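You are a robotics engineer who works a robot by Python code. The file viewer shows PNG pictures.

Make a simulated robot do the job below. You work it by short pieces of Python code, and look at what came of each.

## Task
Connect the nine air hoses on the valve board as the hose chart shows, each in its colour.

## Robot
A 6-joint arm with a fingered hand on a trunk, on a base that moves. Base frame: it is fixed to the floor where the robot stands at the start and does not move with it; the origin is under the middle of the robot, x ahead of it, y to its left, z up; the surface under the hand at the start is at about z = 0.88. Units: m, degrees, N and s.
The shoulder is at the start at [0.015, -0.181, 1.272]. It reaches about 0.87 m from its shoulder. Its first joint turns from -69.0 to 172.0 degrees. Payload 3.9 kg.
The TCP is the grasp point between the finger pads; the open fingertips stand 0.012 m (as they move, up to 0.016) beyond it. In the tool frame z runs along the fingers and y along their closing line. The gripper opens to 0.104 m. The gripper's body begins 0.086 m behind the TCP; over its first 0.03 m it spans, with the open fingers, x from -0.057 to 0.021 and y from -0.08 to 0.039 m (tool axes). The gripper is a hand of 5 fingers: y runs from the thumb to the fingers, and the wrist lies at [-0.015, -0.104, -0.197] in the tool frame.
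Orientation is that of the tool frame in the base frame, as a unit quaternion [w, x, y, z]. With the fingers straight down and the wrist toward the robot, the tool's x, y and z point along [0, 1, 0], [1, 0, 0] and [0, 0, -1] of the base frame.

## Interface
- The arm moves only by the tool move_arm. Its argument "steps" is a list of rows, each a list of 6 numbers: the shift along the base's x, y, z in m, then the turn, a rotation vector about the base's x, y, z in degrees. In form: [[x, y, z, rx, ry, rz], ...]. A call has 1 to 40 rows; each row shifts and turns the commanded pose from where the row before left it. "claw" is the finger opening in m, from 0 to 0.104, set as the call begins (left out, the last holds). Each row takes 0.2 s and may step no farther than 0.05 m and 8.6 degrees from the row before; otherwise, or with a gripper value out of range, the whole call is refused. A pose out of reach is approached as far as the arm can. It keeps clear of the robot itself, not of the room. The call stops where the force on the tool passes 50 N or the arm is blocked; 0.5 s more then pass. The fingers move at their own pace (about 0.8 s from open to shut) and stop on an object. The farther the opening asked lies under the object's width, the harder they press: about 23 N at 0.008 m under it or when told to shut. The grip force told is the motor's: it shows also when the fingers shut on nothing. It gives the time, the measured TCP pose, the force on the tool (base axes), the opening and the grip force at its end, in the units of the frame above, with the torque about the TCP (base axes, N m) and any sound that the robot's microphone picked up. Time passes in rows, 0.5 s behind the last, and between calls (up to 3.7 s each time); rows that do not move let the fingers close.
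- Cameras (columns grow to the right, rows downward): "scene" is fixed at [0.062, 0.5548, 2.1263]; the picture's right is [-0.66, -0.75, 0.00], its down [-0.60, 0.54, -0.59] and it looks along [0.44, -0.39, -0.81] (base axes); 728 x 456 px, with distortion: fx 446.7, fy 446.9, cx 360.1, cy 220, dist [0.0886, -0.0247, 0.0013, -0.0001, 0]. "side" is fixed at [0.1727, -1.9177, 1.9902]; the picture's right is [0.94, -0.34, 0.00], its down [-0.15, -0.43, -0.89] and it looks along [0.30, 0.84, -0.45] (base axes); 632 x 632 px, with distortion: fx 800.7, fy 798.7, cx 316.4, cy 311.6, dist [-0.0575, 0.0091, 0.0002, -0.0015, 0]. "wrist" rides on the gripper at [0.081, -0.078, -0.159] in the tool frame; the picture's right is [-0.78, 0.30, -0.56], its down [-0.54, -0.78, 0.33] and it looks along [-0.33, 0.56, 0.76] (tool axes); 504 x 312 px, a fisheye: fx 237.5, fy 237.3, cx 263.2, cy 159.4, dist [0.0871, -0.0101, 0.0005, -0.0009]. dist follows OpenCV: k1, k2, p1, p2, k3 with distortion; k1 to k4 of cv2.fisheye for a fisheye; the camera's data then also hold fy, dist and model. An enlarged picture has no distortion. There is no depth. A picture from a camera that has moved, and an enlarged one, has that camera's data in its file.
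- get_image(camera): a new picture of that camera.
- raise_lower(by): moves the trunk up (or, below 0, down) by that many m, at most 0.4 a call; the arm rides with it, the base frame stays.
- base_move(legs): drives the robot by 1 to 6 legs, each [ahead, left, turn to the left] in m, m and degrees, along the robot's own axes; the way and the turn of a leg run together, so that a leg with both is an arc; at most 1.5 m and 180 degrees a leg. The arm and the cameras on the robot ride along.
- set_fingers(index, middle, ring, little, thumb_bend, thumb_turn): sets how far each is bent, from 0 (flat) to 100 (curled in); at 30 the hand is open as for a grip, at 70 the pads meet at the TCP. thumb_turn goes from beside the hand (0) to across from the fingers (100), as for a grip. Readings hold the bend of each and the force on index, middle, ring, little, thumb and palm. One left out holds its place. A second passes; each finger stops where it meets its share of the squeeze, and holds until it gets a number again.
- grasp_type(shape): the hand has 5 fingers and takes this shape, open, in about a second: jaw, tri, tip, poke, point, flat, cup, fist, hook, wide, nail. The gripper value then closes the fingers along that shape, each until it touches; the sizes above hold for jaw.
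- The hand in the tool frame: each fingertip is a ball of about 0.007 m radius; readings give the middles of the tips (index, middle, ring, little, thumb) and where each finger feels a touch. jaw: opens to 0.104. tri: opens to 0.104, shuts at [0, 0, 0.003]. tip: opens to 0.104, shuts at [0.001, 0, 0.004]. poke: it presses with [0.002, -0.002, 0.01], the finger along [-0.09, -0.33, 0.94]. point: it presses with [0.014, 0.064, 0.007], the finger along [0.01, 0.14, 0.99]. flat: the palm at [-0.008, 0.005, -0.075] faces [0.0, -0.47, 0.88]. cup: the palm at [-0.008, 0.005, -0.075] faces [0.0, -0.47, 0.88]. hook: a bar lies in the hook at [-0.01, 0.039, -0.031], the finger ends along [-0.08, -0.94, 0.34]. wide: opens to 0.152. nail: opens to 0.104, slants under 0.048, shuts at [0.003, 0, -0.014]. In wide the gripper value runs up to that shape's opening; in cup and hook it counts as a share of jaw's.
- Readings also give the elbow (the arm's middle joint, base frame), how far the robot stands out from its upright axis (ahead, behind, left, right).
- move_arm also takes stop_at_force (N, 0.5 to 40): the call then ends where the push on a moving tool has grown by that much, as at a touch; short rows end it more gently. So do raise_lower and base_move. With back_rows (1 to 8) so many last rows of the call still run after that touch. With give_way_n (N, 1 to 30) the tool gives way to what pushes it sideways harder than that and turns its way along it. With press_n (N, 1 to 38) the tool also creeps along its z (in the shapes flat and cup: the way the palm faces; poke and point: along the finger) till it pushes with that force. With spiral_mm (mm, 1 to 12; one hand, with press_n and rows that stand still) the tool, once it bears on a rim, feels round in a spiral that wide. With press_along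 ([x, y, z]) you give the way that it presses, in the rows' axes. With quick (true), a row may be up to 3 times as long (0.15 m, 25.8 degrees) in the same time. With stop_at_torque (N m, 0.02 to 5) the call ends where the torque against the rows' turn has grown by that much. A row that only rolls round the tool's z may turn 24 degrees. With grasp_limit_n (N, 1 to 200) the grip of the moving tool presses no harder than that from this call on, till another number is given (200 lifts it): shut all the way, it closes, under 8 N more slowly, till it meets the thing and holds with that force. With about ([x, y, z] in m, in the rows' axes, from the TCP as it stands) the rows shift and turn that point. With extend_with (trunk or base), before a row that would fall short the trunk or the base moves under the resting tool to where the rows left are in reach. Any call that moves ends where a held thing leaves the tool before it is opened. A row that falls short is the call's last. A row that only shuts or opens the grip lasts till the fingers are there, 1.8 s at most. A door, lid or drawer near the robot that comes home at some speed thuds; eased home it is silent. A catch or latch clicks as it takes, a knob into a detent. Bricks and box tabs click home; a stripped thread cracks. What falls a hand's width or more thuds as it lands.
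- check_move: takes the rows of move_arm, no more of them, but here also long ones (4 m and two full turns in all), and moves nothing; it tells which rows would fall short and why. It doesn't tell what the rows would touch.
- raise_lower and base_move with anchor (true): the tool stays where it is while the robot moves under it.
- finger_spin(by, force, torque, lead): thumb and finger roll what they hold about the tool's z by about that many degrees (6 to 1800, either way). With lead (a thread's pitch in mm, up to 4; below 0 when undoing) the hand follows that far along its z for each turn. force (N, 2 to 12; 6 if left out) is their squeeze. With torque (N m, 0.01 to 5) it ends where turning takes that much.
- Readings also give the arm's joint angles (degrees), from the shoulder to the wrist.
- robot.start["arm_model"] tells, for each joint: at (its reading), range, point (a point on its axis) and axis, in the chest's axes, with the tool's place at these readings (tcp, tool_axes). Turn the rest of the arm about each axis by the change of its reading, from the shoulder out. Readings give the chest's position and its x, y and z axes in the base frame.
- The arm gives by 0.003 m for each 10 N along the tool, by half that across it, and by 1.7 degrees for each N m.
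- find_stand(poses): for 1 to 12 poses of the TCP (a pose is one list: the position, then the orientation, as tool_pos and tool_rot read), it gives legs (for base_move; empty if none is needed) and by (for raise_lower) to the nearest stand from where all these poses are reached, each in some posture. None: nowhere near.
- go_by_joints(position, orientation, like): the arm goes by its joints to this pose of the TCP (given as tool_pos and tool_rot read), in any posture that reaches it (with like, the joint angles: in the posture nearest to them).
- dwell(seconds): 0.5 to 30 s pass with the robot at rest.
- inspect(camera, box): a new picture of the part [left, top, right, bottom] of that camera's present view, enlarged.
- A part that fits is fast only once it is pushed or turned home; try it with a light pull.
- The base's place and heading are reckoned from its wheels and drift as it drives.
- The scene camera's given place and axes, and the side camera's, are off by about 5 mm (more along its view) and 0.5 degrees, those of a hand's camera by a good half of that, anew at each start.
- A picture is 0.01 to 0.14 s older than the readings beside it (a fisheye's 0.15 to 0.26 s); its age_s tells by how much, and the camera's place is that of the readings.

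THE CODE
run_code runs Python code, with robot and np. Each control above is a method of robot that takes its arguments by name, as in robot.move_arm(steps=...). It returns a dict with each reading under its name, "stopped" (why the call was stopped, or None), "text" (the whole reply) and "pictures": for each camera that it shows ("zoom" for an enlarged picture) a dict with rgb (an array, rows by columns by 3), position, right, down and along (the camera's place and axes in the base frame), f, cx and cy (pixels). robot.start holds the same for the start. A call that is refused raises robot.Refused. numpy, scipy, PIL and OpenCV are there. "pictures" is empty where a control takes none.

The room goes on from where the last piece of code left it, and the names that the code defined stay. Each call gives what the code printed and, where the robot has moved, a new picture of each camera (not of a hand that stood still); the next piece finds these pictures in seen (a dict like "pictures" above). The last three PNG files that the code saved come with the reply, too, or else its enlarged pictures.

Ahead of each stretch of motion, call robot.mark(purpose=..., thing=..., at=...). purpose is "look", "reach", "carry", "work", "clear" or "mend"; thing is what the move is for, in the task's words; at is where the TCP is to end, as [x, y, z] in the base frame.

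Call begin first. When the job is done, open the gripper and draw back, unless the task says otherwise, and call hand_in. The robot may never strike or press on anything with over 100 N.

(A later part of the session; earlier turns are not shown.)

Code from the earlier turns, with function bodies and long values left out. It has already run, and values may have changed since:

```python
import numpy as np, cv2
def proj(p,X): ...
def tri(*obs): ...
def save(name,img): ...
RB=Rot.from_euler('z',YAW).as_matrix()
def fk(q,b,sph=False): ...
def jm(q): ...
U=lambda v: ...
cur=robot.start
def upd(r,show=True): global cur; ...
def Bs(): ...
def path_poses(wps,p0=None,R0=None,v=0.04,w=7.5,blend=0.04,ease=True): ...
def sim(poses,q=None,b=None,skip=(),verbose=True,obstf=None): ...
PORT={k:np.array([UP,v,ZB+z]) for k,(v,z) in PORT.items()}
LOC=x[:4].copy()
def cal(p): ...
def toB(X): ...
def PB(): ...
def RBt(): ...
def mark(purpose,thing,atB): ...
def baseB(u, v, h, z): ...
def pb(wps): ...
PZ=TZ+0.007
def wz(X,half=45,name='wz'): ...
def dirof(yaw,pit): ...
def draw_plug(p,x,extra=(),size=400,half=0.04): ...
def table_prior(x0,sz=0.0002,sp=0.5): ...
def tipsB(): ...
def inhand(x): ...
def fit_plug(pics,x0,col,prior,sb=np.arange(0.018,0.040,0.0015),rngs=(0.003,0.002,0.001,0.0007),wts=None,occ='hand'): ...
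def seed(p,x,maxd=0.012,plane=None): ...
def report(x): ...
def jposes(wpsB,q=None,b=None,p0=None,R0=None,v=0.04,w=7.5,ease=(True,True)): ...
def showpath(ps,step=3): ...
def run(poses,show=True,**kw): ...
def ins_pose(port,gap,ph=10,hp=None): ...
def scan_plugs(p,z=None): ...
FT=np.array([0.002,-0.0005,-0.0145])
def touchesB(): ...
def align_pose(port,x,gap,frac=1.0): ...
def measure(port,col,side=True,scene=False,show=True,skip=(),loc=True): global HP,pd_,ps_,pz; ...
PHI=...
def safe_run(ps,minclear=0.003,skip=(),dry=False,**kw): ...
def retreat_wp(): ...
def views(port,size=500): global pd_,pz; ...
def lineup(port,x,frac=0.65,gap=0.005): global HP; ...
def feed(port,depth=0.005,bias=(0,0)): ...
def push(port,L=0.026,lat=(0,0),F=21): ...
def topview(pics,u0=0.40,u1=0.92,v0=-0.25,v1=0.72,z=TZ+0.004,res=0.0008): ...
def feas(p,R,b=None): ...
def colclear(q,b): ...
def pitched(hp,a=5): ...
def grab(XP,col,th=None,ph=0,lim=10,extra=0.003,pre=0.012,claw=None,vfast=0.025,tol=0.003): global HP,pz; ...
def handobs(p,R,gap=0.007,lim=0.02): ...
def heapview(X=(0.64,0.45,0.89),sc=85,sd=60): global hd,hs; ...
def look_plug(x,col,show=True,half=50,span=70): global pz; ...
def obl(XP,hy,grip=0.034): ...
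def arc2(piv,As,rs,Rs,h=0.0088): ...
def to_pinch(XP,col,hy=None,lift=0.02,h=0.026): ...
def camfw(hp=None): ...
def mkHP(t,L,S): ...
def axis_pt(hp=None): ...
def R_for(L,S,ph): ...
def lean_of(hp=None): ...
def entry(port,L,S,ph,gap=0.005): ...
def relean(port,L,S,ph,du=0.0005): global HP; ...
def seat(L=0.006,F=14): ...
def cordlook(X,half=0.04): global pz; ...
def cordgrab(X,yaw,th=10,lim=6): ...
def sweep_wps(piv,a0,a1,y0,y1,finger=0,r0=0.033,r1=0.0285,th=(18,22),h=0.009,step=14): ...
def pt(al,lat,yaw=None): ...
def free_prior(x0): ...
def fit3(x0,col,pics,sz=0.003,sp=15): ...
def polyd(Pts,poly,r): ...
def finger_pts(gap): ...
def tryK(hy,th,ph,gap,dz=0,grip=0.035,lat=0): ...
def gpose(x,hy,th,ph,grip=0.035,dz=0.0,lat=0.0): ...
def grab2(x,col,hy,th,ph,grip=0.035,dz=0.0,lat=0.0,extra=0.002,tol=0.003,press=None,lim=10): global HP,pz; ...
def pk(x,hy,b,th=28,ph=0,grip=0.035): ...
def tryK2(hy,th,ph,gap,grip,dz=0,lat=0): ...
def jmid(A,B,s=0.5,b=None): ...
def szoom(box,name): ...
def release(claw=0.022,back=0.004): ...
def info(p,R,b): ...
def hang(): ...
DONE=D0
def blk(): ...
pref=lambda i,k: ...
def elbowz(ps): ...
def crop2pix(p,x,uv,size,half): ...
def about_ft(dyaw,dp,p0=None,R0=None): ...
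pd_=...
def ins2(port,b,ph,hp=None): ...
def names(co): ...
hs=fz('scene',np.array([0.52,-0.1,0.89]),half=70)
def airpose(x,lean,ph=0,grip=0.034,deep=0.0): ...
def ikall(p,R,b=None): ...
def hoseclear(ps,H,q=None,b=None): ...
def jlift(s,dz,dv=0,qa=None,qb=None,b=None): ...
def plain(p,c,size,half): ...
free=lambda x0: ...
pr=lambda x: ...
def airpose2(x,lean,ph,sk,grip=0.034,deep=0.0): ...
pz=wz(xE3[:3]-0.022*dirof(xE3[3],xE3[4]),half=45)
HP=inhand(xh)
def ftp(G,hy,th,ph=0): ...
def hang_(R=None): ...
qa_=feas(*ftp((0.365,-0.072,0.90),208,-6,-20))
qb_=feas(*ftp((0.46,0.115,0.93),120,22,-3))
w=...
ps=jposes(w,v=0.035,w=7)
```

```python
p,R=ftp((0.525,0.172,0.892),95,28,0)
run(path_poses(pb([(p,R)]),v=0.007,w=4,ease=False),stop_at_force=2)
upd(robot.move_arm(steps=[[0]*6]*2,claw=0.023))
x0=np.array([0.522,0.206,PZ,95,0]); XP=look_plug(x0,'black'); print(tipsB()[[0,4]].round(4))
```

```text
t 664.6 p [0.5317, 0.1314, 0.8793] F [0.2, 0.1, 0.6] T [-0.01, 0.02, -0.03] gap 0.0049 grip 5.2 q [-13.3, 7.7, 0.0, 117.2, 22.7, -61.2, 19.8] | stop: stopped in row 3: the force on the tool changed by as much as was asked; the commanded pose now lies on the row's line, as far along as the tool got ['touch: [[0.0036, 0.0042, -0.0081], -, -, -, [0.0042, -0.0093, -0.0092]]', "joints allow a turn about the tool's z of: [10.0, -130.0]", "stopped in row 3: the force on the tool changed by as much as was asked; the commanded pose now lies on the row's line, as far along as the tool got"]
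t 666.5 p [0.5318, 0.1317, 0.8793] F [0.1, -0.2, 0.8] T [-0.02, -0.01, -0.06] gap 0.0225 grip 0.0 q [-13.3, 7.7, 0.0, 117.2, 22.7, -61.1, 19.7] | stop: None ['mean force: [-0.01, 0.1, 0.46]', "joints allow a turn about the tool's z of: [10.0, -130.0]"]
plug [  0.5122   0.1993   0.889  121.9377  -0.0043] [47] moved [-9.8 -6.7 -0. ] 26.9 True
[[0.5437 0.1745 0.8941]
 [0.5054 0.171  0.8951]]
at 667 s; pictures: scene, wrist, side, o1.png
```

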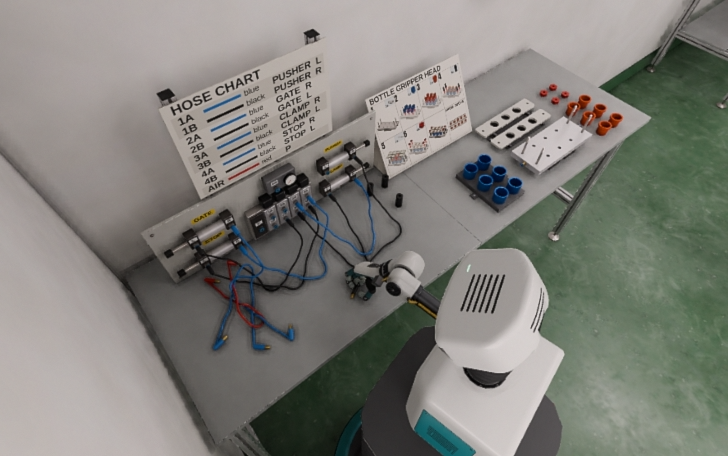

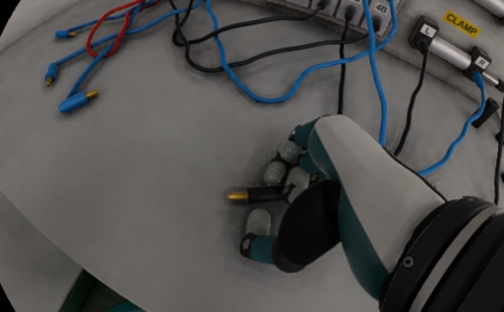

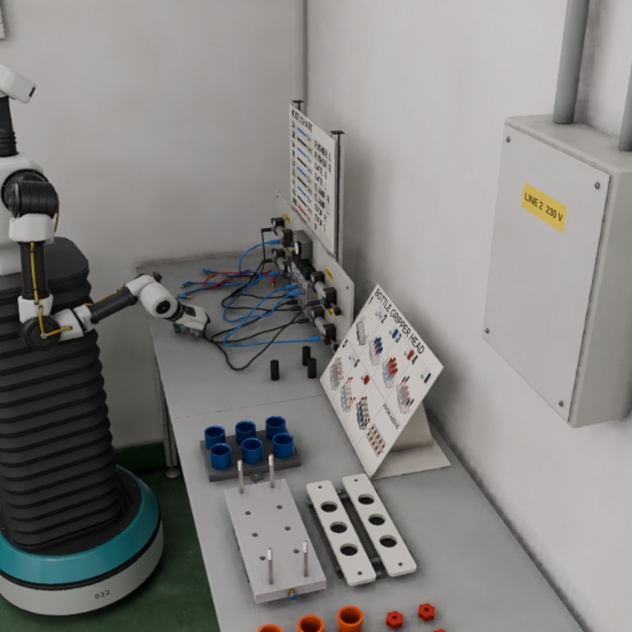

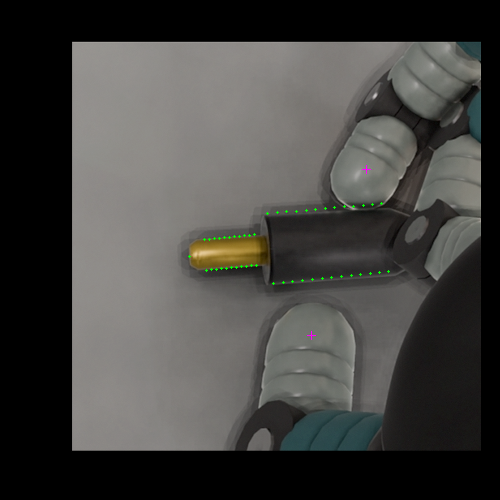

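```python
p,R=gpose(XP,114,28,0,0.0345); print(ikall(p,R))
ps=path_poses(pb([(p+[0,0,0.007],R)]),v=0.008,w=7,ease=False); ok=safe_run(ps+[ps[-1]],skip=('table',))
XP=look_plug(XP,'black')
```

```text
[([-8, 19, 0, 112, 46, -65, 3], 32, 49)]
  sim 4 rows ok True margin 27 maxstep 7 q [ -8.  19.   0. 113.  46. -66.   4.] {}
    (0.53,0.18,0.88) (0.53,0.17,0.88)
t 667.5 p [0.5361, 0.1291, 0.8807] F [-0.4, -0.2, -0.8] T [0.01, -0.02, 0.01] gap 0.0227 grip 0.0 q [-7.4, 17.3, 0.0, 112.6, 43.8, -67.2, 4.1] | stop: None ["joints allow a turn about the tool's z of: [30.0, -100.0]"]
plug [  0.5148   0.1998   0.889  117.8877  -0.0183] [44] moved [2.6 0.5 0. ] -4.1 True
at 668 s; pictures: scene, wrist, side, o1.png
```

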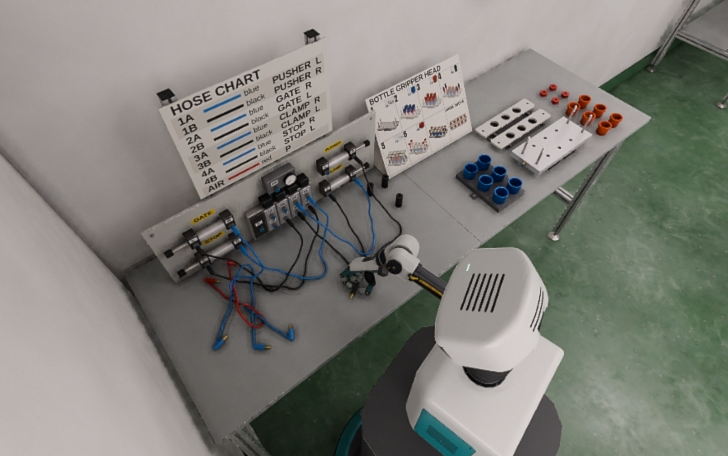

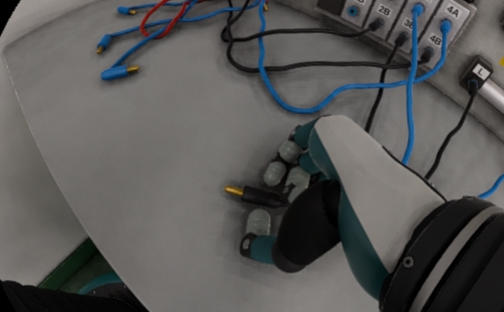

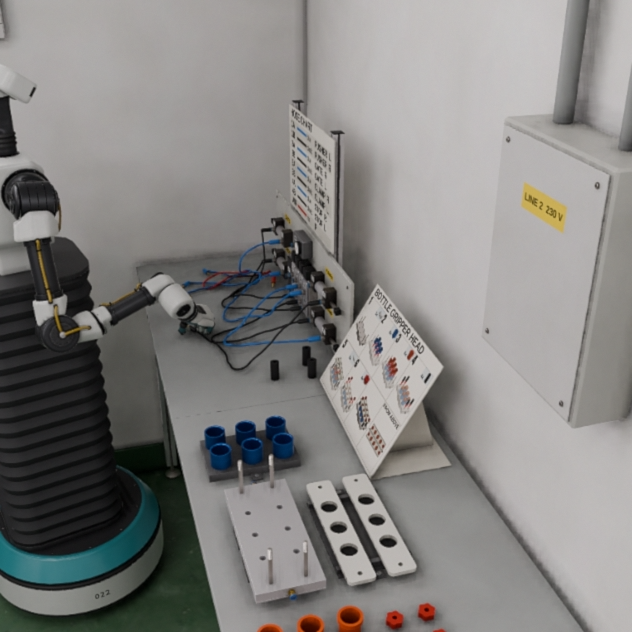

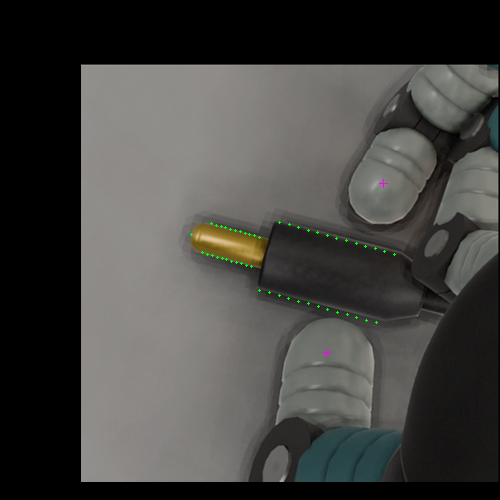

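```python
def shut(XP,col,lim=10):
    global HP,pz
    upd(robot.move_arm(steps=[[0]*6]*6,claw=0.0,grasp_limit_n=lim,press_n=3.5,press_along=[0,0,-1]))
    print('  closed',touchesB(),cur['finger forces'],tipsB()[[0,4],2].round(4))
    pz=wz(XP[:3]-0.022*dirof(XP[3],0)); x0,ok=seed(cal(pz),XP,plane=[0,0,1]); xp,n=fit_plug([cal(pz)],x0,col,table_prior(x0)); report(xp); HP=inhand(xp)
    save('o1.png',draw_plug(cal(pz),xp,size=500,half=0.04)); return True
mark('reach','free black plug for port 1B',gpose(XP,114,28,0,0.0345)[0])
grab(obl(XP,114,0.0345),'black',extra=0.004,pre=0.003,vfast=0.006)
```

```text
t 668.7 p [0.5372, 0.1291, 0.8752] F [-0.1, -0.4, 1.8] T [-0.04, 0.04, -0.06] gap 0.0227 grip 0.1 q [-7.4, 17.1, 0.0, 111.5, 44.0, -66.3, 3.3] | stop: stopped in row 3: the force on the tool changed by as much as was asked; the commanded pose now lies on the row's line, as far along as the tool got ['touch: [[-0.0031, 0.0219, -0.0076], -, -, -, [-0.0021, -0.022, -0.0071]]', "joints allow a turn about the tool's z of: [40.0, -100.0]", "stopped in row 3: the force on the tool changed by as much as was asked; the commanded pose now lies on the row's line, as far along as the tool got"]
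  down: err [0.4 0.9 1.8] tips z [0.8899 0.891 ] [array([0.5522, 0.1781, 0.8824]), None, None, None, array([0.5117, 0.1613, 0.8824])]
t 671.0 p [0.5369, 0.1288, 0.8747] F [0.0, -0.1, 4.0] T [-0.05, -0.02, -0.02] gap 0.0069 grip 10.3 q [-7.5, 17.2, 0.0, 111.4, 44.1, -66.1, 3.2] | stop: None ['mean force: [0.53, -0.33, 3.21]', 'touch: [[0.0018, 0.0069, -0.0124], -, -, -, [0.0037, -0.0083, -0.0136]]', "joints allow a turn about the tool's z of: [40.0, -100.0]"]
  closed [array([0.5374, 0.1736, 0.8884]), None, None, None, array([0.5231, 0.1684, 0.8903])] [12.6, 0.0, 0.0, 0.0, 10.3, 0.0] [0.8901 0.8913]
in hand: tip [ 0.0304 -0.006   0.0021] lean 27.8 skew -5.2 grip@31.9 mm, axis beyond contacts 0.4 mm, lateral -2.4
at 671 s; pictures: scene, wrist, side, o1.png
```

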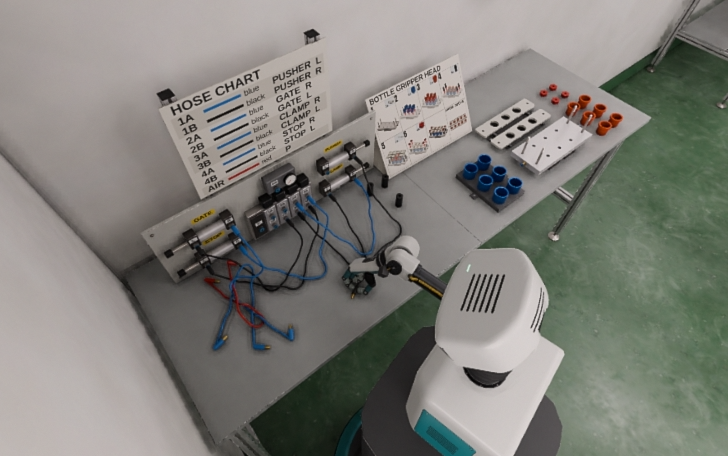

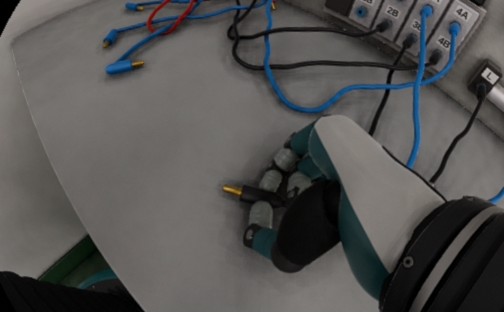

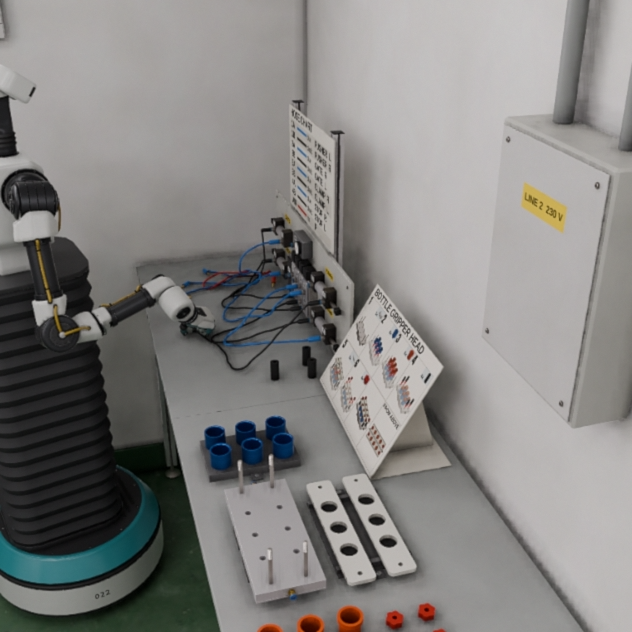

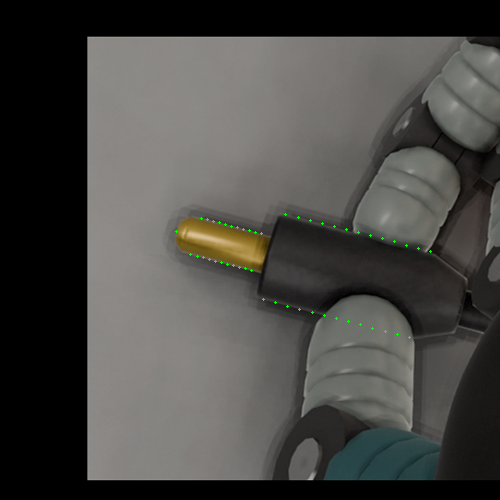

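```python
PHI['1B']=0; bn=baseB(0.1,0.264,39,1.346)
w1=[(PB()+[0.002,0.003,0.012],RBt()),ftp((0.55,0.175,0.915),88,27,0)]
ps1=jposes(w1); safe_run(ps1,skip=('table',),dry=True)
for h in (14,20,26,32,39): print(h,ikall(*w1[-1],baseB(0.1,0.264,h,1.346)))
TARGET='1B'; hp=pitched(HP,4)
mid=[ftp((0.615,0.20,0.955),52,27,0),ftp((0.69,0.235,0.975),20,26,0)]
pI,RI=ins_pose('1B',0.018,0,hp=hp)
qs_=feas(*w1[-1],bn); ps2=jposes(mid+[(pI+[-0.025,0,0.015],RI),(pI,RI)],q=qs_,b=bn,p0=pb(w1)[-1][0],R0=pb(w1)[-1][1])
sim(ps2,q=qs_,b=bn,skip=('table',)); showpath(ps2)
for pit in (0,4,8):
    p,R=ins_pose('1B',-0.021,0,hp=pitched(HP,pit)); print(pit,handobs(p,R),ikall(p,R,bn))
```

```text
sim 5 rows ok True margin 26 maxstep 9 q [ -9.   5.   0. 118.  15. -64.  27.] {}
    (0.54,0.18,0.90) (0.55,0.18,0.90)
NOT RUN True {} every row is in reach
14 [([-10, 6, 0, 118, 15, -63, 27], 26, -13)]
20 [([-16, 14, 0, 121, 15, -58, 38], 23, 31)]
26 [([-24, 23, 0, 123, 13, -52, 52], 21, 70)]
32 [([-33, 33, 0, 123, 6, -44, 71], 21, 80)]
39 [([-48, 47, 0, 121, -12, -35, 105], 18, 114)]
  sim 15 rows ok True margin 14 maxstep 11 q [ 38.   9.   0.  49. -36. -95. 136.] {'board': (0.055, 14, 28), 'valve': (0.056, 14, 15), 'cyl': (0.043, 14, 28), 'ports': (0.043, 14, 15), 'plugs': (0.018, 14, 18)}
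    (0.59,0.17,0.91) (0.63,0.21,0.95) (0.67,0.23,0.96) (0.75,0.25,0.95) (0.79,0.25,0.93)
0 {'valve': (17, 15), 'ports': (10, 14), 'plugs': (4, 18)} [([46, 10, 0, 34, -38, -86, 142], 29, 84)]
4 {'board': (16, 28), 'valve': (17, 15), 'ports': (8, 14), 'plugs': (4, 18)} [([49, 10, 0, 30, -36, -86, 140], 28, 96)]
8 {'board': (4, 28), 'valve': (16, 15), 'ports': (7, 14), 'plugs': (4, 18)} [([53, 10, 0, 24, -34, -86, 138], 22, 111)]
at 671 s; pictures: scene, wrist, side
```

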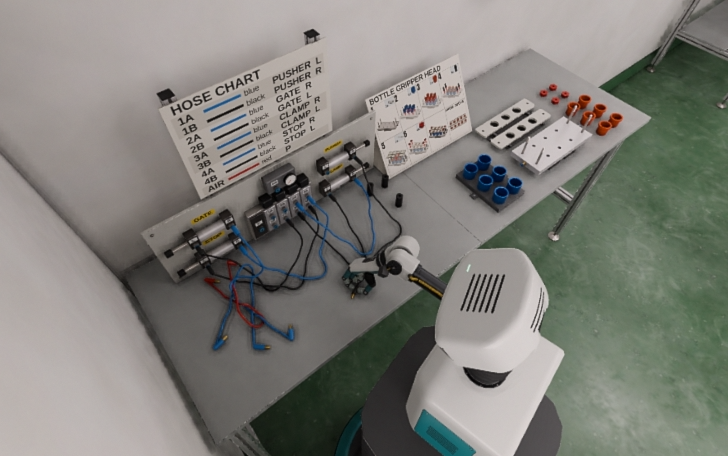

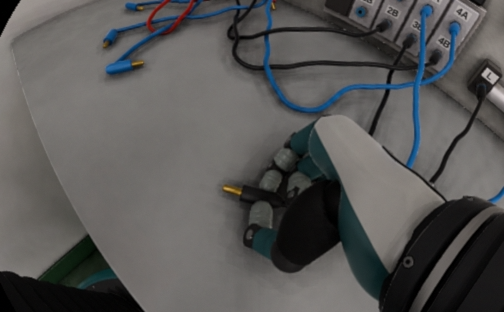

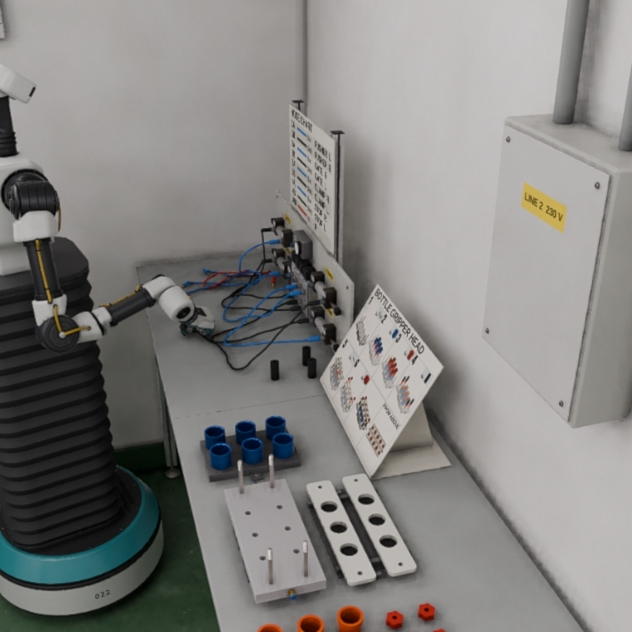

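```python
mark('carry','black hose end to port 1B',pI)
turn=39.5-(Bs()[2]+LOC[2])
r=run(ps1)
r=upd(robot.base_move(legs=[[0,0,float(turn)]],anchor=True)); print(Bs(),cur['finger forces'])
if r['stopped'] is None and min(cur['finger forces'][0],cur['finger forces'][4])>2:
    ps2=jposes(mid+[(pI+[-0.025,0,0.015],RI),(pI,RI)]); ok=safe_run(ps2+[ps2[-1]],skip=('table',))
    if ok: HP=hp; x2=measure('1B','black'); print(camfw())
```

```text
t 672.5 p [0.5599, 0.132, 0.8988] F [-0.4, -0.3, -0.6] T [0.0, -0.02, 0.01] gap 0.007 grip 4.7 q [-9.1, 4.3, 0.0, 116.8, 14.9, -64.1, 26.3] | stop: None ['touch: [[0.0025, 0.0044, -0.0128], -, -, -, [0.0033, -0.0077, -0.0151]]', "joints allow a turn about the tool's z of: [0.0, -140.0]"]
t 676.5 p [0.5582, 0.1303, 0.8985] F [-0.2, 0.1, 0.8] T [-0.01, 0.03, 0.01] gap 0.0076 grip 3.8 q [-47.0, 45.6, 0.0, 121.8, -10.1, -36.5, 102.1] | stop: None ['touch: [[0.0029, 0.0048, -0.0137], -, -, -, [0.0042, -0.0075, -0.0147]]']
[0.1189, 0.2531, 34.5, 1.3462] [5.5, 0.0, 0.0, 0.0, 5.5, 0.0]
  sim 16 rows ok True margin 14 maxstep 11 q [ 38.   9.   0.  51. -35. -95. 136.] {'board': (0.055, 15, 28), 'valve': (0.056, 15, 15), 'cyl': (0.043, 15, 28), 'ports': (0.043, 14, 15), 'plugs': (0.018, 15, 18)}
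    (0.56,0.18,0.90) (0.60,0.18,0.92) (0.64,0.22,0.96) (0.70,0.24,0.96) (0.76,0.25,0.95) (0.79,0.25,0.93)
t 680.7 p [0.8071, 0.184, 0.926] F [-0.7, 0.6, 0.4] T [0.0, -0.03, 0.05] gap 0.0067 grip 4.8 q [38.8, 8.3, 0.0, 47.2, -35.9, -94.8, 136.8] | stop: None ['touch: [[0.003, 0.0057, -0.0127], -, -, -, [0.0037, -0.0085, -0.0135]]', "joints allow a turn about the tool's z of: [40.0, -290.0]"]
loc shift [-0.6  4.5 -0. ] 0.06 [('1B', np.float64(0.3)), ('P', np.float64(0.2)), ('1A', np.float64(0.1)), ('1B', np.float64(0.2)), ('2A', np.float64(0.2))]
in hand: tip [ 0.0298 -0.0065  0.0066] lean 27.0 skew -8.9 grip@32.9 mm, axis beyond contacts 5.6 mm, lateral -0.0
tip-port mm [-16.1   6.1  -6.3] yaw 3.7 pitch -3.3 [39, 4]
-18.3
at 681 s; pictures: scene, wrist, side, o1.png
```

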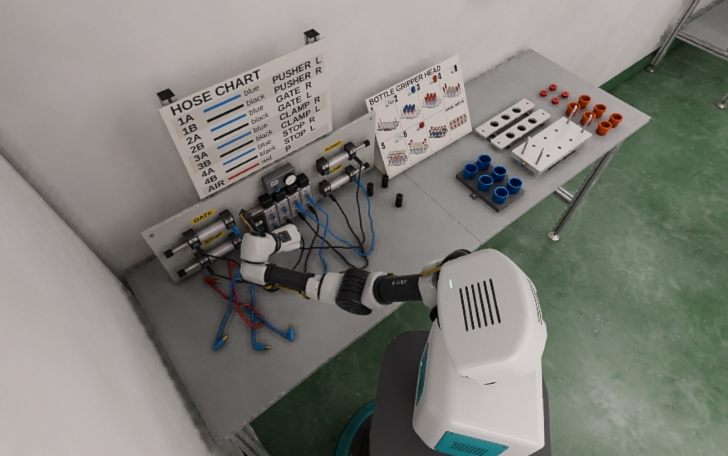

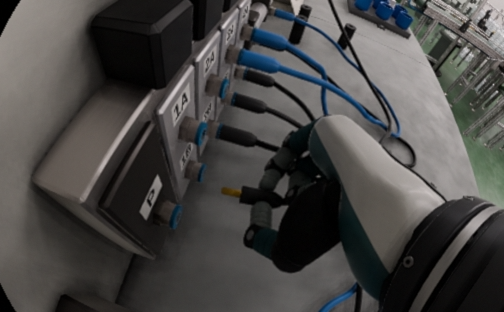

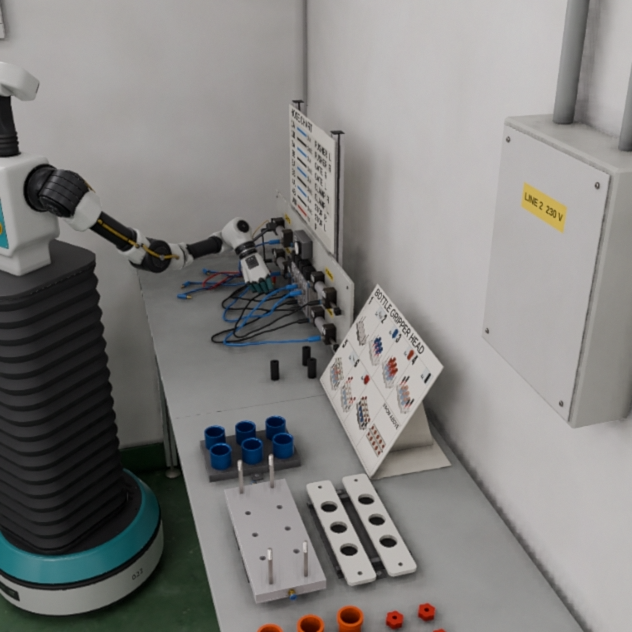

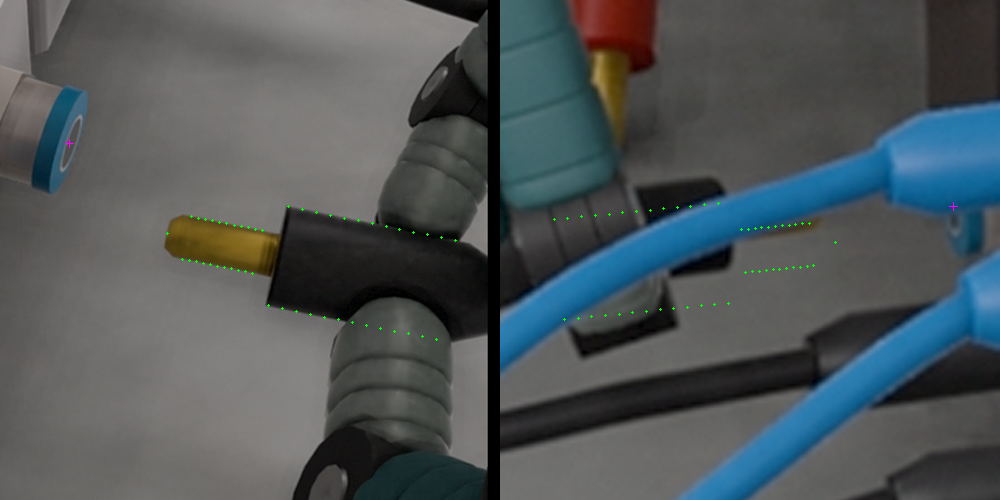

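```python
cW,cD=cal(pz),cal(pd_)
fD=lambda uv:crop2pix(cD,x2,uv,500,0.035)
F0=x2[:3]-0.0155*dirof(*x2[3:]); X,e=tri((cW,proj(cW,F0)),(cD,fD((226,223)))); print(((X-F0)*1000).round(1),e)
rr=U(F0-cW['position']); x0=x2.copy(); x0[:3]+=rr*((X-F0)@rr)
pr=lambda x:np.r_[(x[3]-x0[3])/6,(x[4]-x0[4])/4,(x[:3]-x0[:3])@rr/0.0005,(x[:3]-x0[:3])@dirof(*x0[3:])/0.0003]
x3,n=fit_plug([cW,cD],x0,'black',pr,sb=[np.arange(0.018,0.040,0.0015),np.arange(0.0175,0.026,0.001)],rngs=(0.001,0.0007)); report(x3)
print(((x3[:3]-PORT['1B'])*1000).round(1),x3[3:].round(1),n)
save('o1.png',np.hstack([draw_plug(p_,x3,[PORT['1B']],size=700,half=0.03) for p_ in (cW,cD)]))
```

```text
[0.3 1.6 3.6] 0.0002703846827793126
in hand: tip [ 0.0311 -0.0083  0.0026] lean 25.1 skew -9.5 grip@32.5 mm, axis beyond contacts 2.5 mm, lateral -1.5
[-16.3   7.9  -2.1] [ 4.3 -1.4] [39, 19]
at 681 s; pictures: o1.png
```

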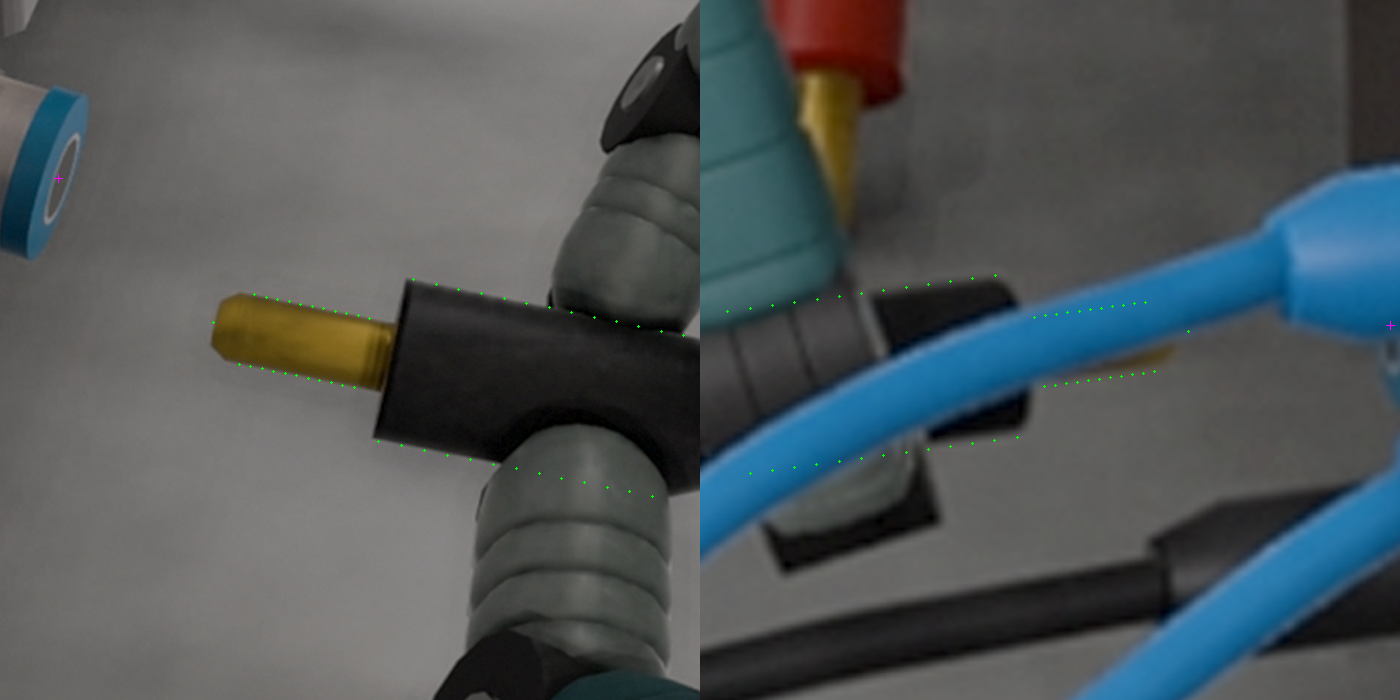

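```python
x3[:3]-=rr*0.0005
p,R=align_pose('1B',x3,-0.019,0.75); print(handobs(p,R),ikall(p,R))
mark('work','black hose end into port 1B',p)
ok=lineup('1B',x3,frac=0.75,gap=0.005)
upd(robot.dwell(seconds=0.5)); views('1B',600)
```

```text
{'board': (17, 28), 'valve': (18, 15), 'ports': (10, 14), 'plugs': (5, 18)} [([48, 10, 0, 31, -36, -89, 142], 26, 94)]
  sim 9 rows ok True margin 20 maxstep 4 q [ 51.  10.   0.  26. -36. -86. 143.] {'board': (0.01, 8, 28), 'chart': (0.024, 8, 28), 'valve': (0.011, 8, 15), 'cyl': (0.028, 8, 28), 'ports': (0.003, 8, 14), 'plugs': (0.005, 8, 18)}
t 682.2 p [0.8181, 0.1769, 0.9264] F [0.0, -0.7, -0.6] T [-0.01, -0.02, 0.03] gap 0.0067 grip 4.5 q [41.7, 9.2, 0.0, 42.0, -35.4, -93.6, 140.4] | stop: None ['touch: [[0.0028, 0.0048, -0.0136], -, -, -, [0.0032, -0.0079, -0.013]]', "joints allow a turn about the tool's z of: [30.0, -270.0]"]
  off [-4.7  0.3 -0.6]
t 682.8 p [0.8178, 0.1769, 0.9264] F [-0.1, -0.6, 0.0] T [0.0, 0.0, -0.01] gap 0.0067 grip 4.5 q [41.7, 9.2, 0.0, 42.0, -35.4, -93.6, 140.4] | stop: None ['mean force: [-0.32, 0.08, -0.05]', 'touch: [[0.0027, 0.0053, -0.0133], -, -, -, [0.0047, -0.0084, -0.0129]]']
at 683 s; pictures: scene, wrist, side, o1.png
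```

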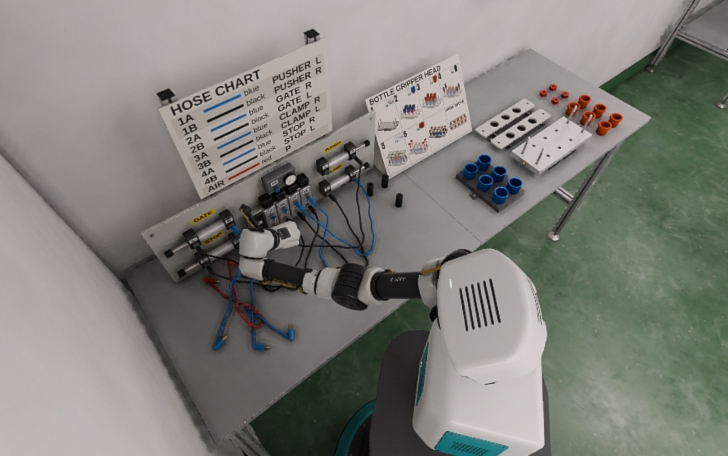

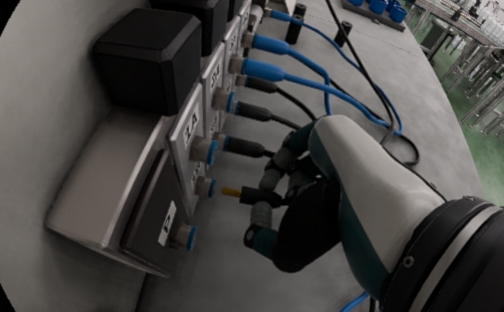

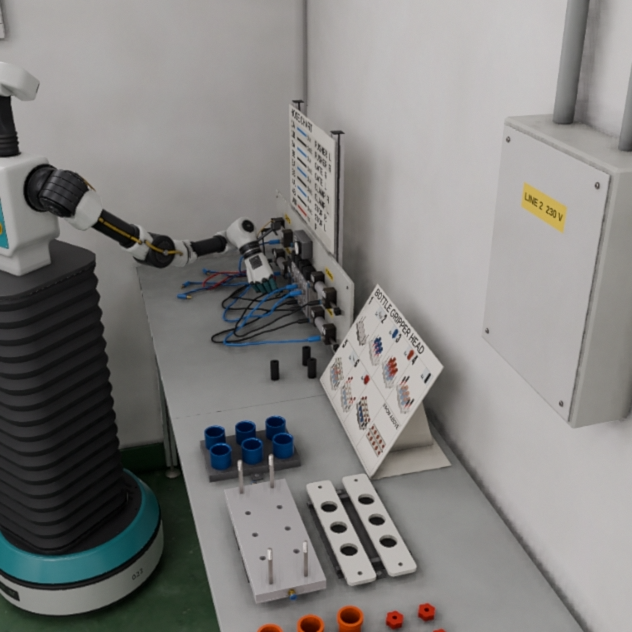

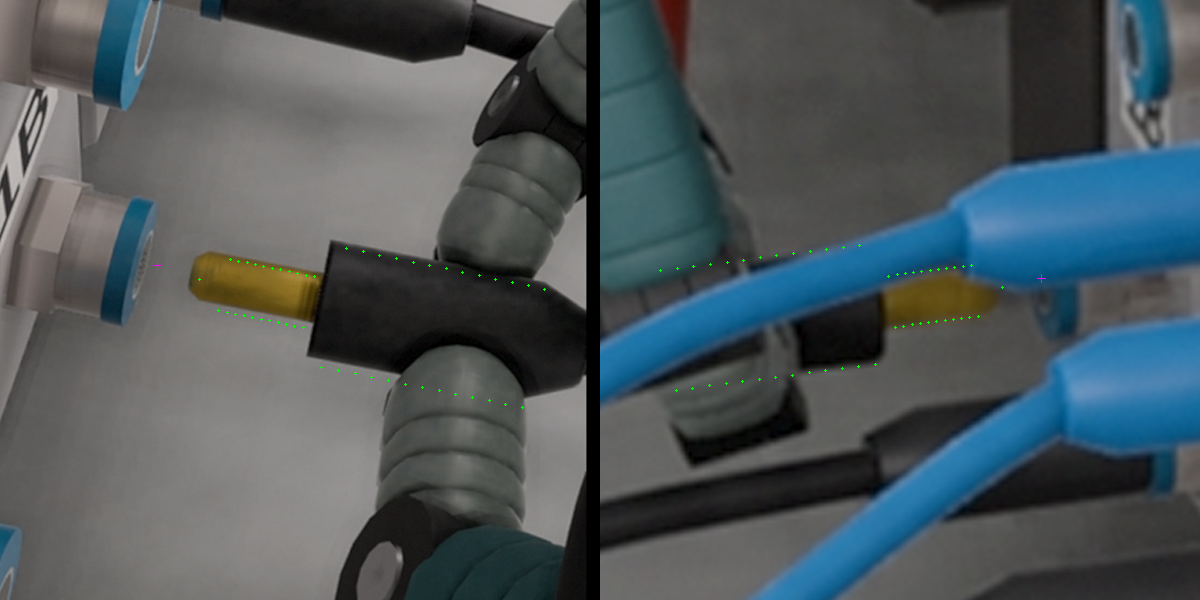

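```python
d=feed('1B',depth=0.005,bias=(0.0004,-0.0003)); upd(robot.dwell(seconds=0.5)); views('1B',600)
```

```text
t 688.1 p [0.827, 0.1767, 0.9271] F [-1.1, 0.0, -0.7] T [0.01, -0.01, 0.04] gap 0.0067 grip 4.5 q [44.2, 9.6, 0.0, 37.4, -35.4, -91.5, 141.1] | stop: None ['touch: [[0.0029, 0.0055, -0.0123], -, -, -, [0.0038, -0.0083, -0.0115]]', "joints allow a turn about the tool's z of: [20.0, -260.0]"]
  fed [4.2 0.9 0.1] F [-1.1 -0.1 -0.7] [5.4, 0.1, 0.0, 0.0, 5.6, 0.1]
t 688.6 p [0.827, 0.1766, 0.9271] F [-1.3, 0.4, -0.1] T [0.02, 0.0, 0.0] gap 0.0067 grip 4.6 q [44.2, 9.6, 0.0, 37.5, -35.4, -91.6, 141.1] | stop: None ['mean force: [-1.33, 0.1, 0.22]', 'touch: [[0.003, 0.0043, -0.0123], -, -, -, [0.004, -0.0082, -0.0124]]']
at 689 s; pictures: scene, wrist, side, o1.png
```

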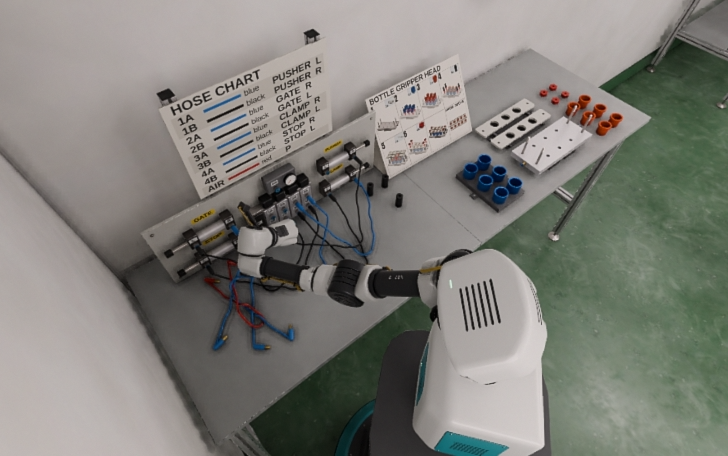

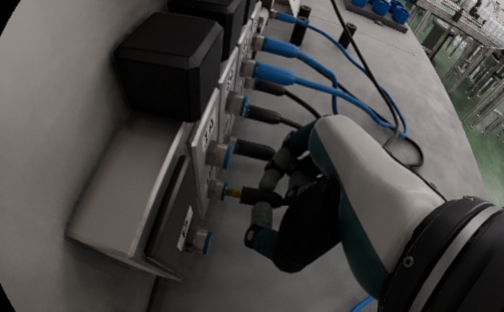

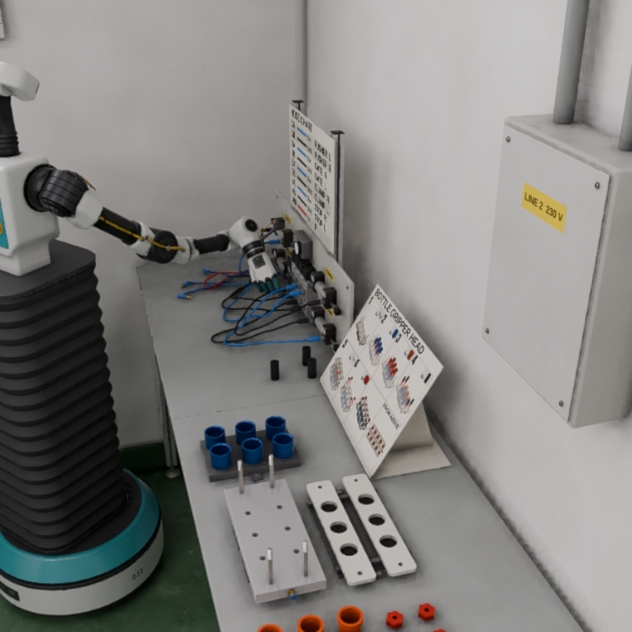

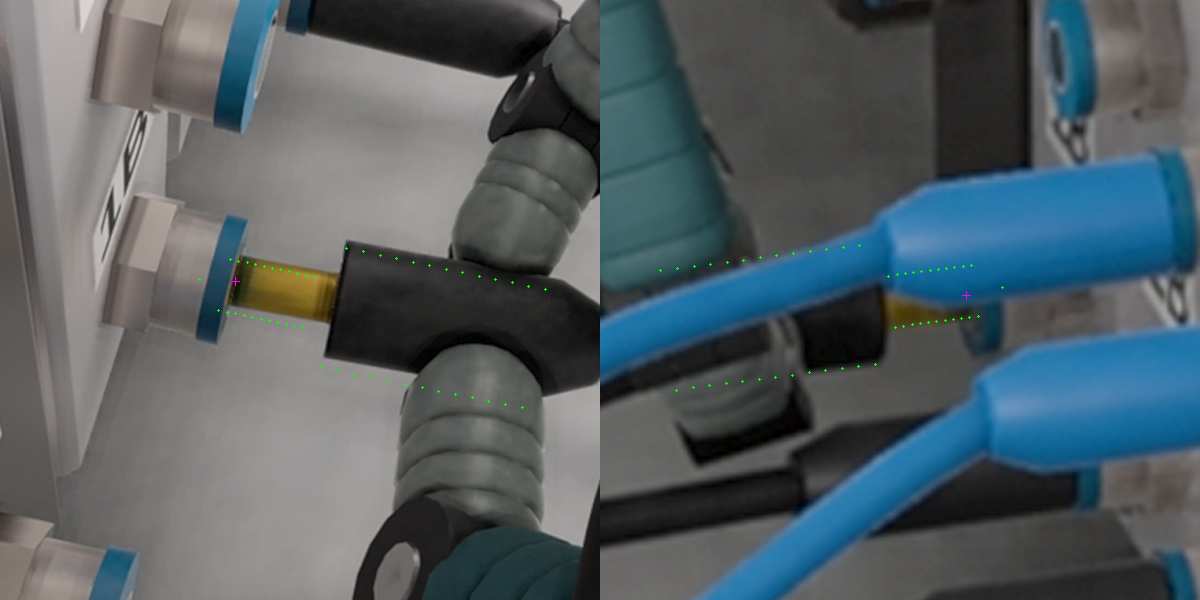

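```python
sn=push('1B',0.024,lat=(0.0005,-0.0006),F=25); print(sn); views('1B',600)
```

```text
t 690.8 p [0.8423, 0.1749, 0.9263] F [-19.8, 2.3, 0.6] T [-0.03, -0.22, 0.03] gap 0.0063 grip 22.4 q [52.5, 10.1, 0.0, 21.0, -36.4, -84.5, 144.9] | stop: None ['touch: [[0.002, 0.005, -0.0118], -, -, -, [0.0025, -0.0067, -0.012]]', "joints allow a turn about the tool's z of: [0.0, -230.0]", 'heard: snap']
  pushed [15.4 -0.4 -0.8] F [-19.9   0.6   0.6] [22.3, 0.1, 0.0, 0.0, 21.6, 0.0]
True
at 691 s; pictures: scene, wrist, side, o1.png
```

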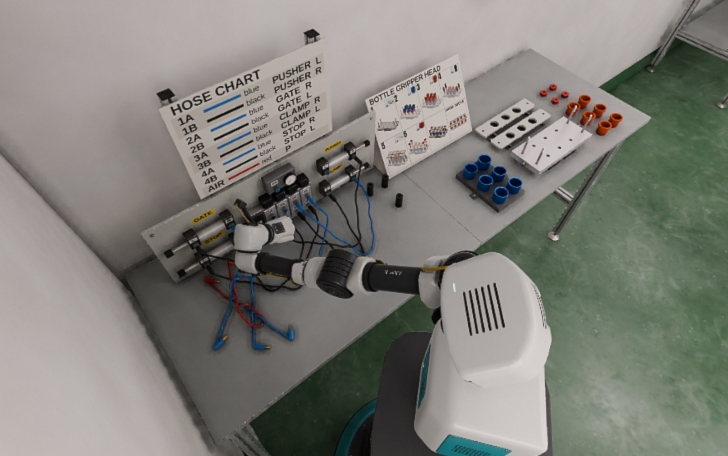

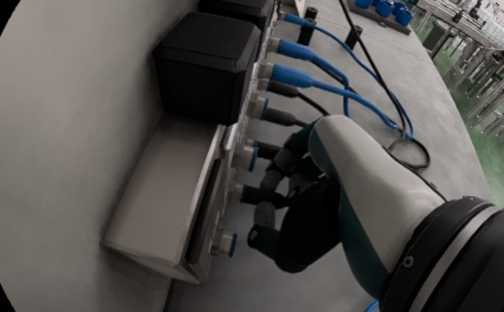

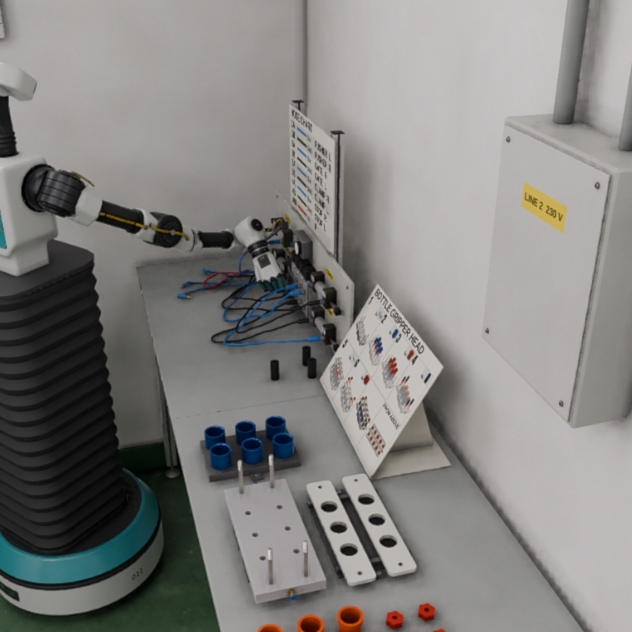

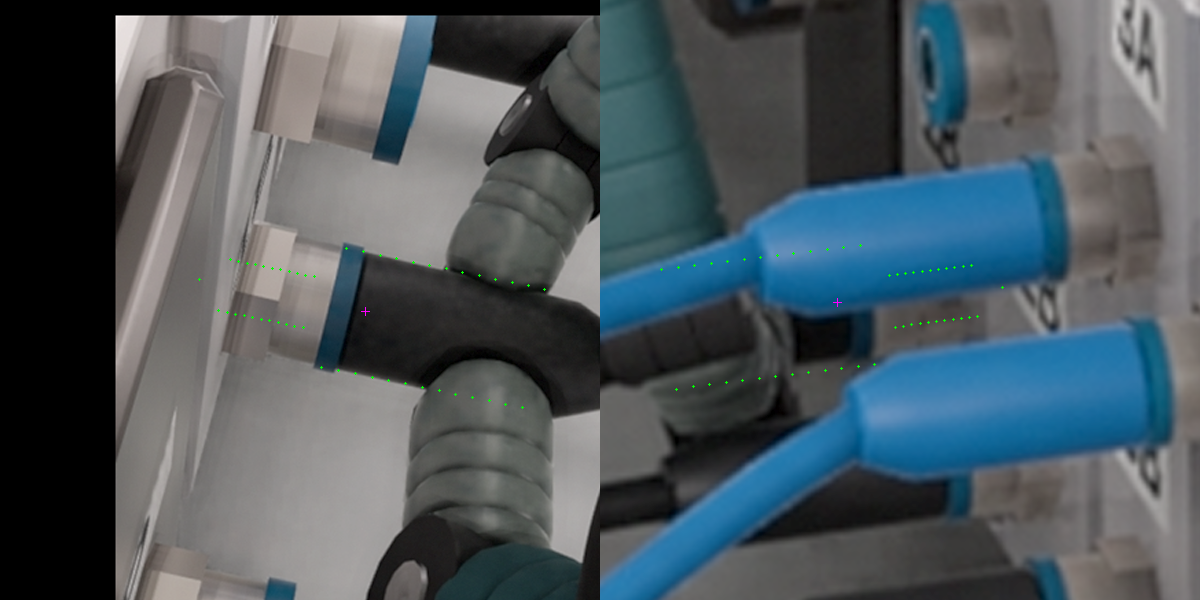

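```python
DONE.add('1B'); TARGET=None
release(0.019,back=0.008)
ok=safe_run(path_poses(pb(retreat_wp()),v=0.015,w=6),skip=('plugs',))
heapview((0.67,0.45,0.89),sc=70,sd=55)
save('c.png',topview([cal(hs)],u0=0.48,u1=0.88,v0=0.25,v1=0.66,res=0.0005))
for c_,x_,n,s in scan_plugs(cal(hs)): print(c_,x_.round(3),n,s)
```

```text
t 691.5 p [0.845, 0.1762, 0.9277] F [0.7, 1.9, 0.7] T [-0.08, 0.02, -0.02] gap 0.0173 grip 0.1 q [49.7, 10.0, 0.0, 27.2, -36.1, -87.0, 143.3] | stop: None ['touch: [[-0.0001, 0.0386, -0.016], -, -, -, -]', "joints allow a turn about the tool's z of: [10.0, -240.0]"]
  sim 5 rows ok True margin 13 maxstep 7 q [  39.    9.    0.   56.  -36. -102.  134.] {'board': (0.019, 0, 28), 'chart': (0.026, 0, 28), 'valve': (0.019, 0, 15), 'cyl': (0.033, 0, 28), 'ports': (0.008, 0, 15)}
    (0.82,0.25,0.95) (0.79,0.25,0.97)
t 693.0 p [0.8029, 0.1802, 0.9662] F [-0.9, -0.3, 0.1] T [-0.02, -0.02, 0.0] gap 0.0202 grip 0.1 q [39.0, 8.8, 0.0, 54.2, -36.1, -101.7, 135.2] | stop: None ["joints allow a turn about the tool's z of: [40.0, -300.0]"]
red [  0.807   0.484   0.889 225.018   0.002] 43 1.0
blue [  0.555   0.391   0.889 331.853   0.011] 48 0.96
blue [  0.638   0.549   0.889 283.258   0.007] 47 0.96
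blue [  0.534   0.471   0.889 228.517   0.015] 51 0.99
at 693 s; pictures: scene, wrist, side, a.png, b.png, c.png
```

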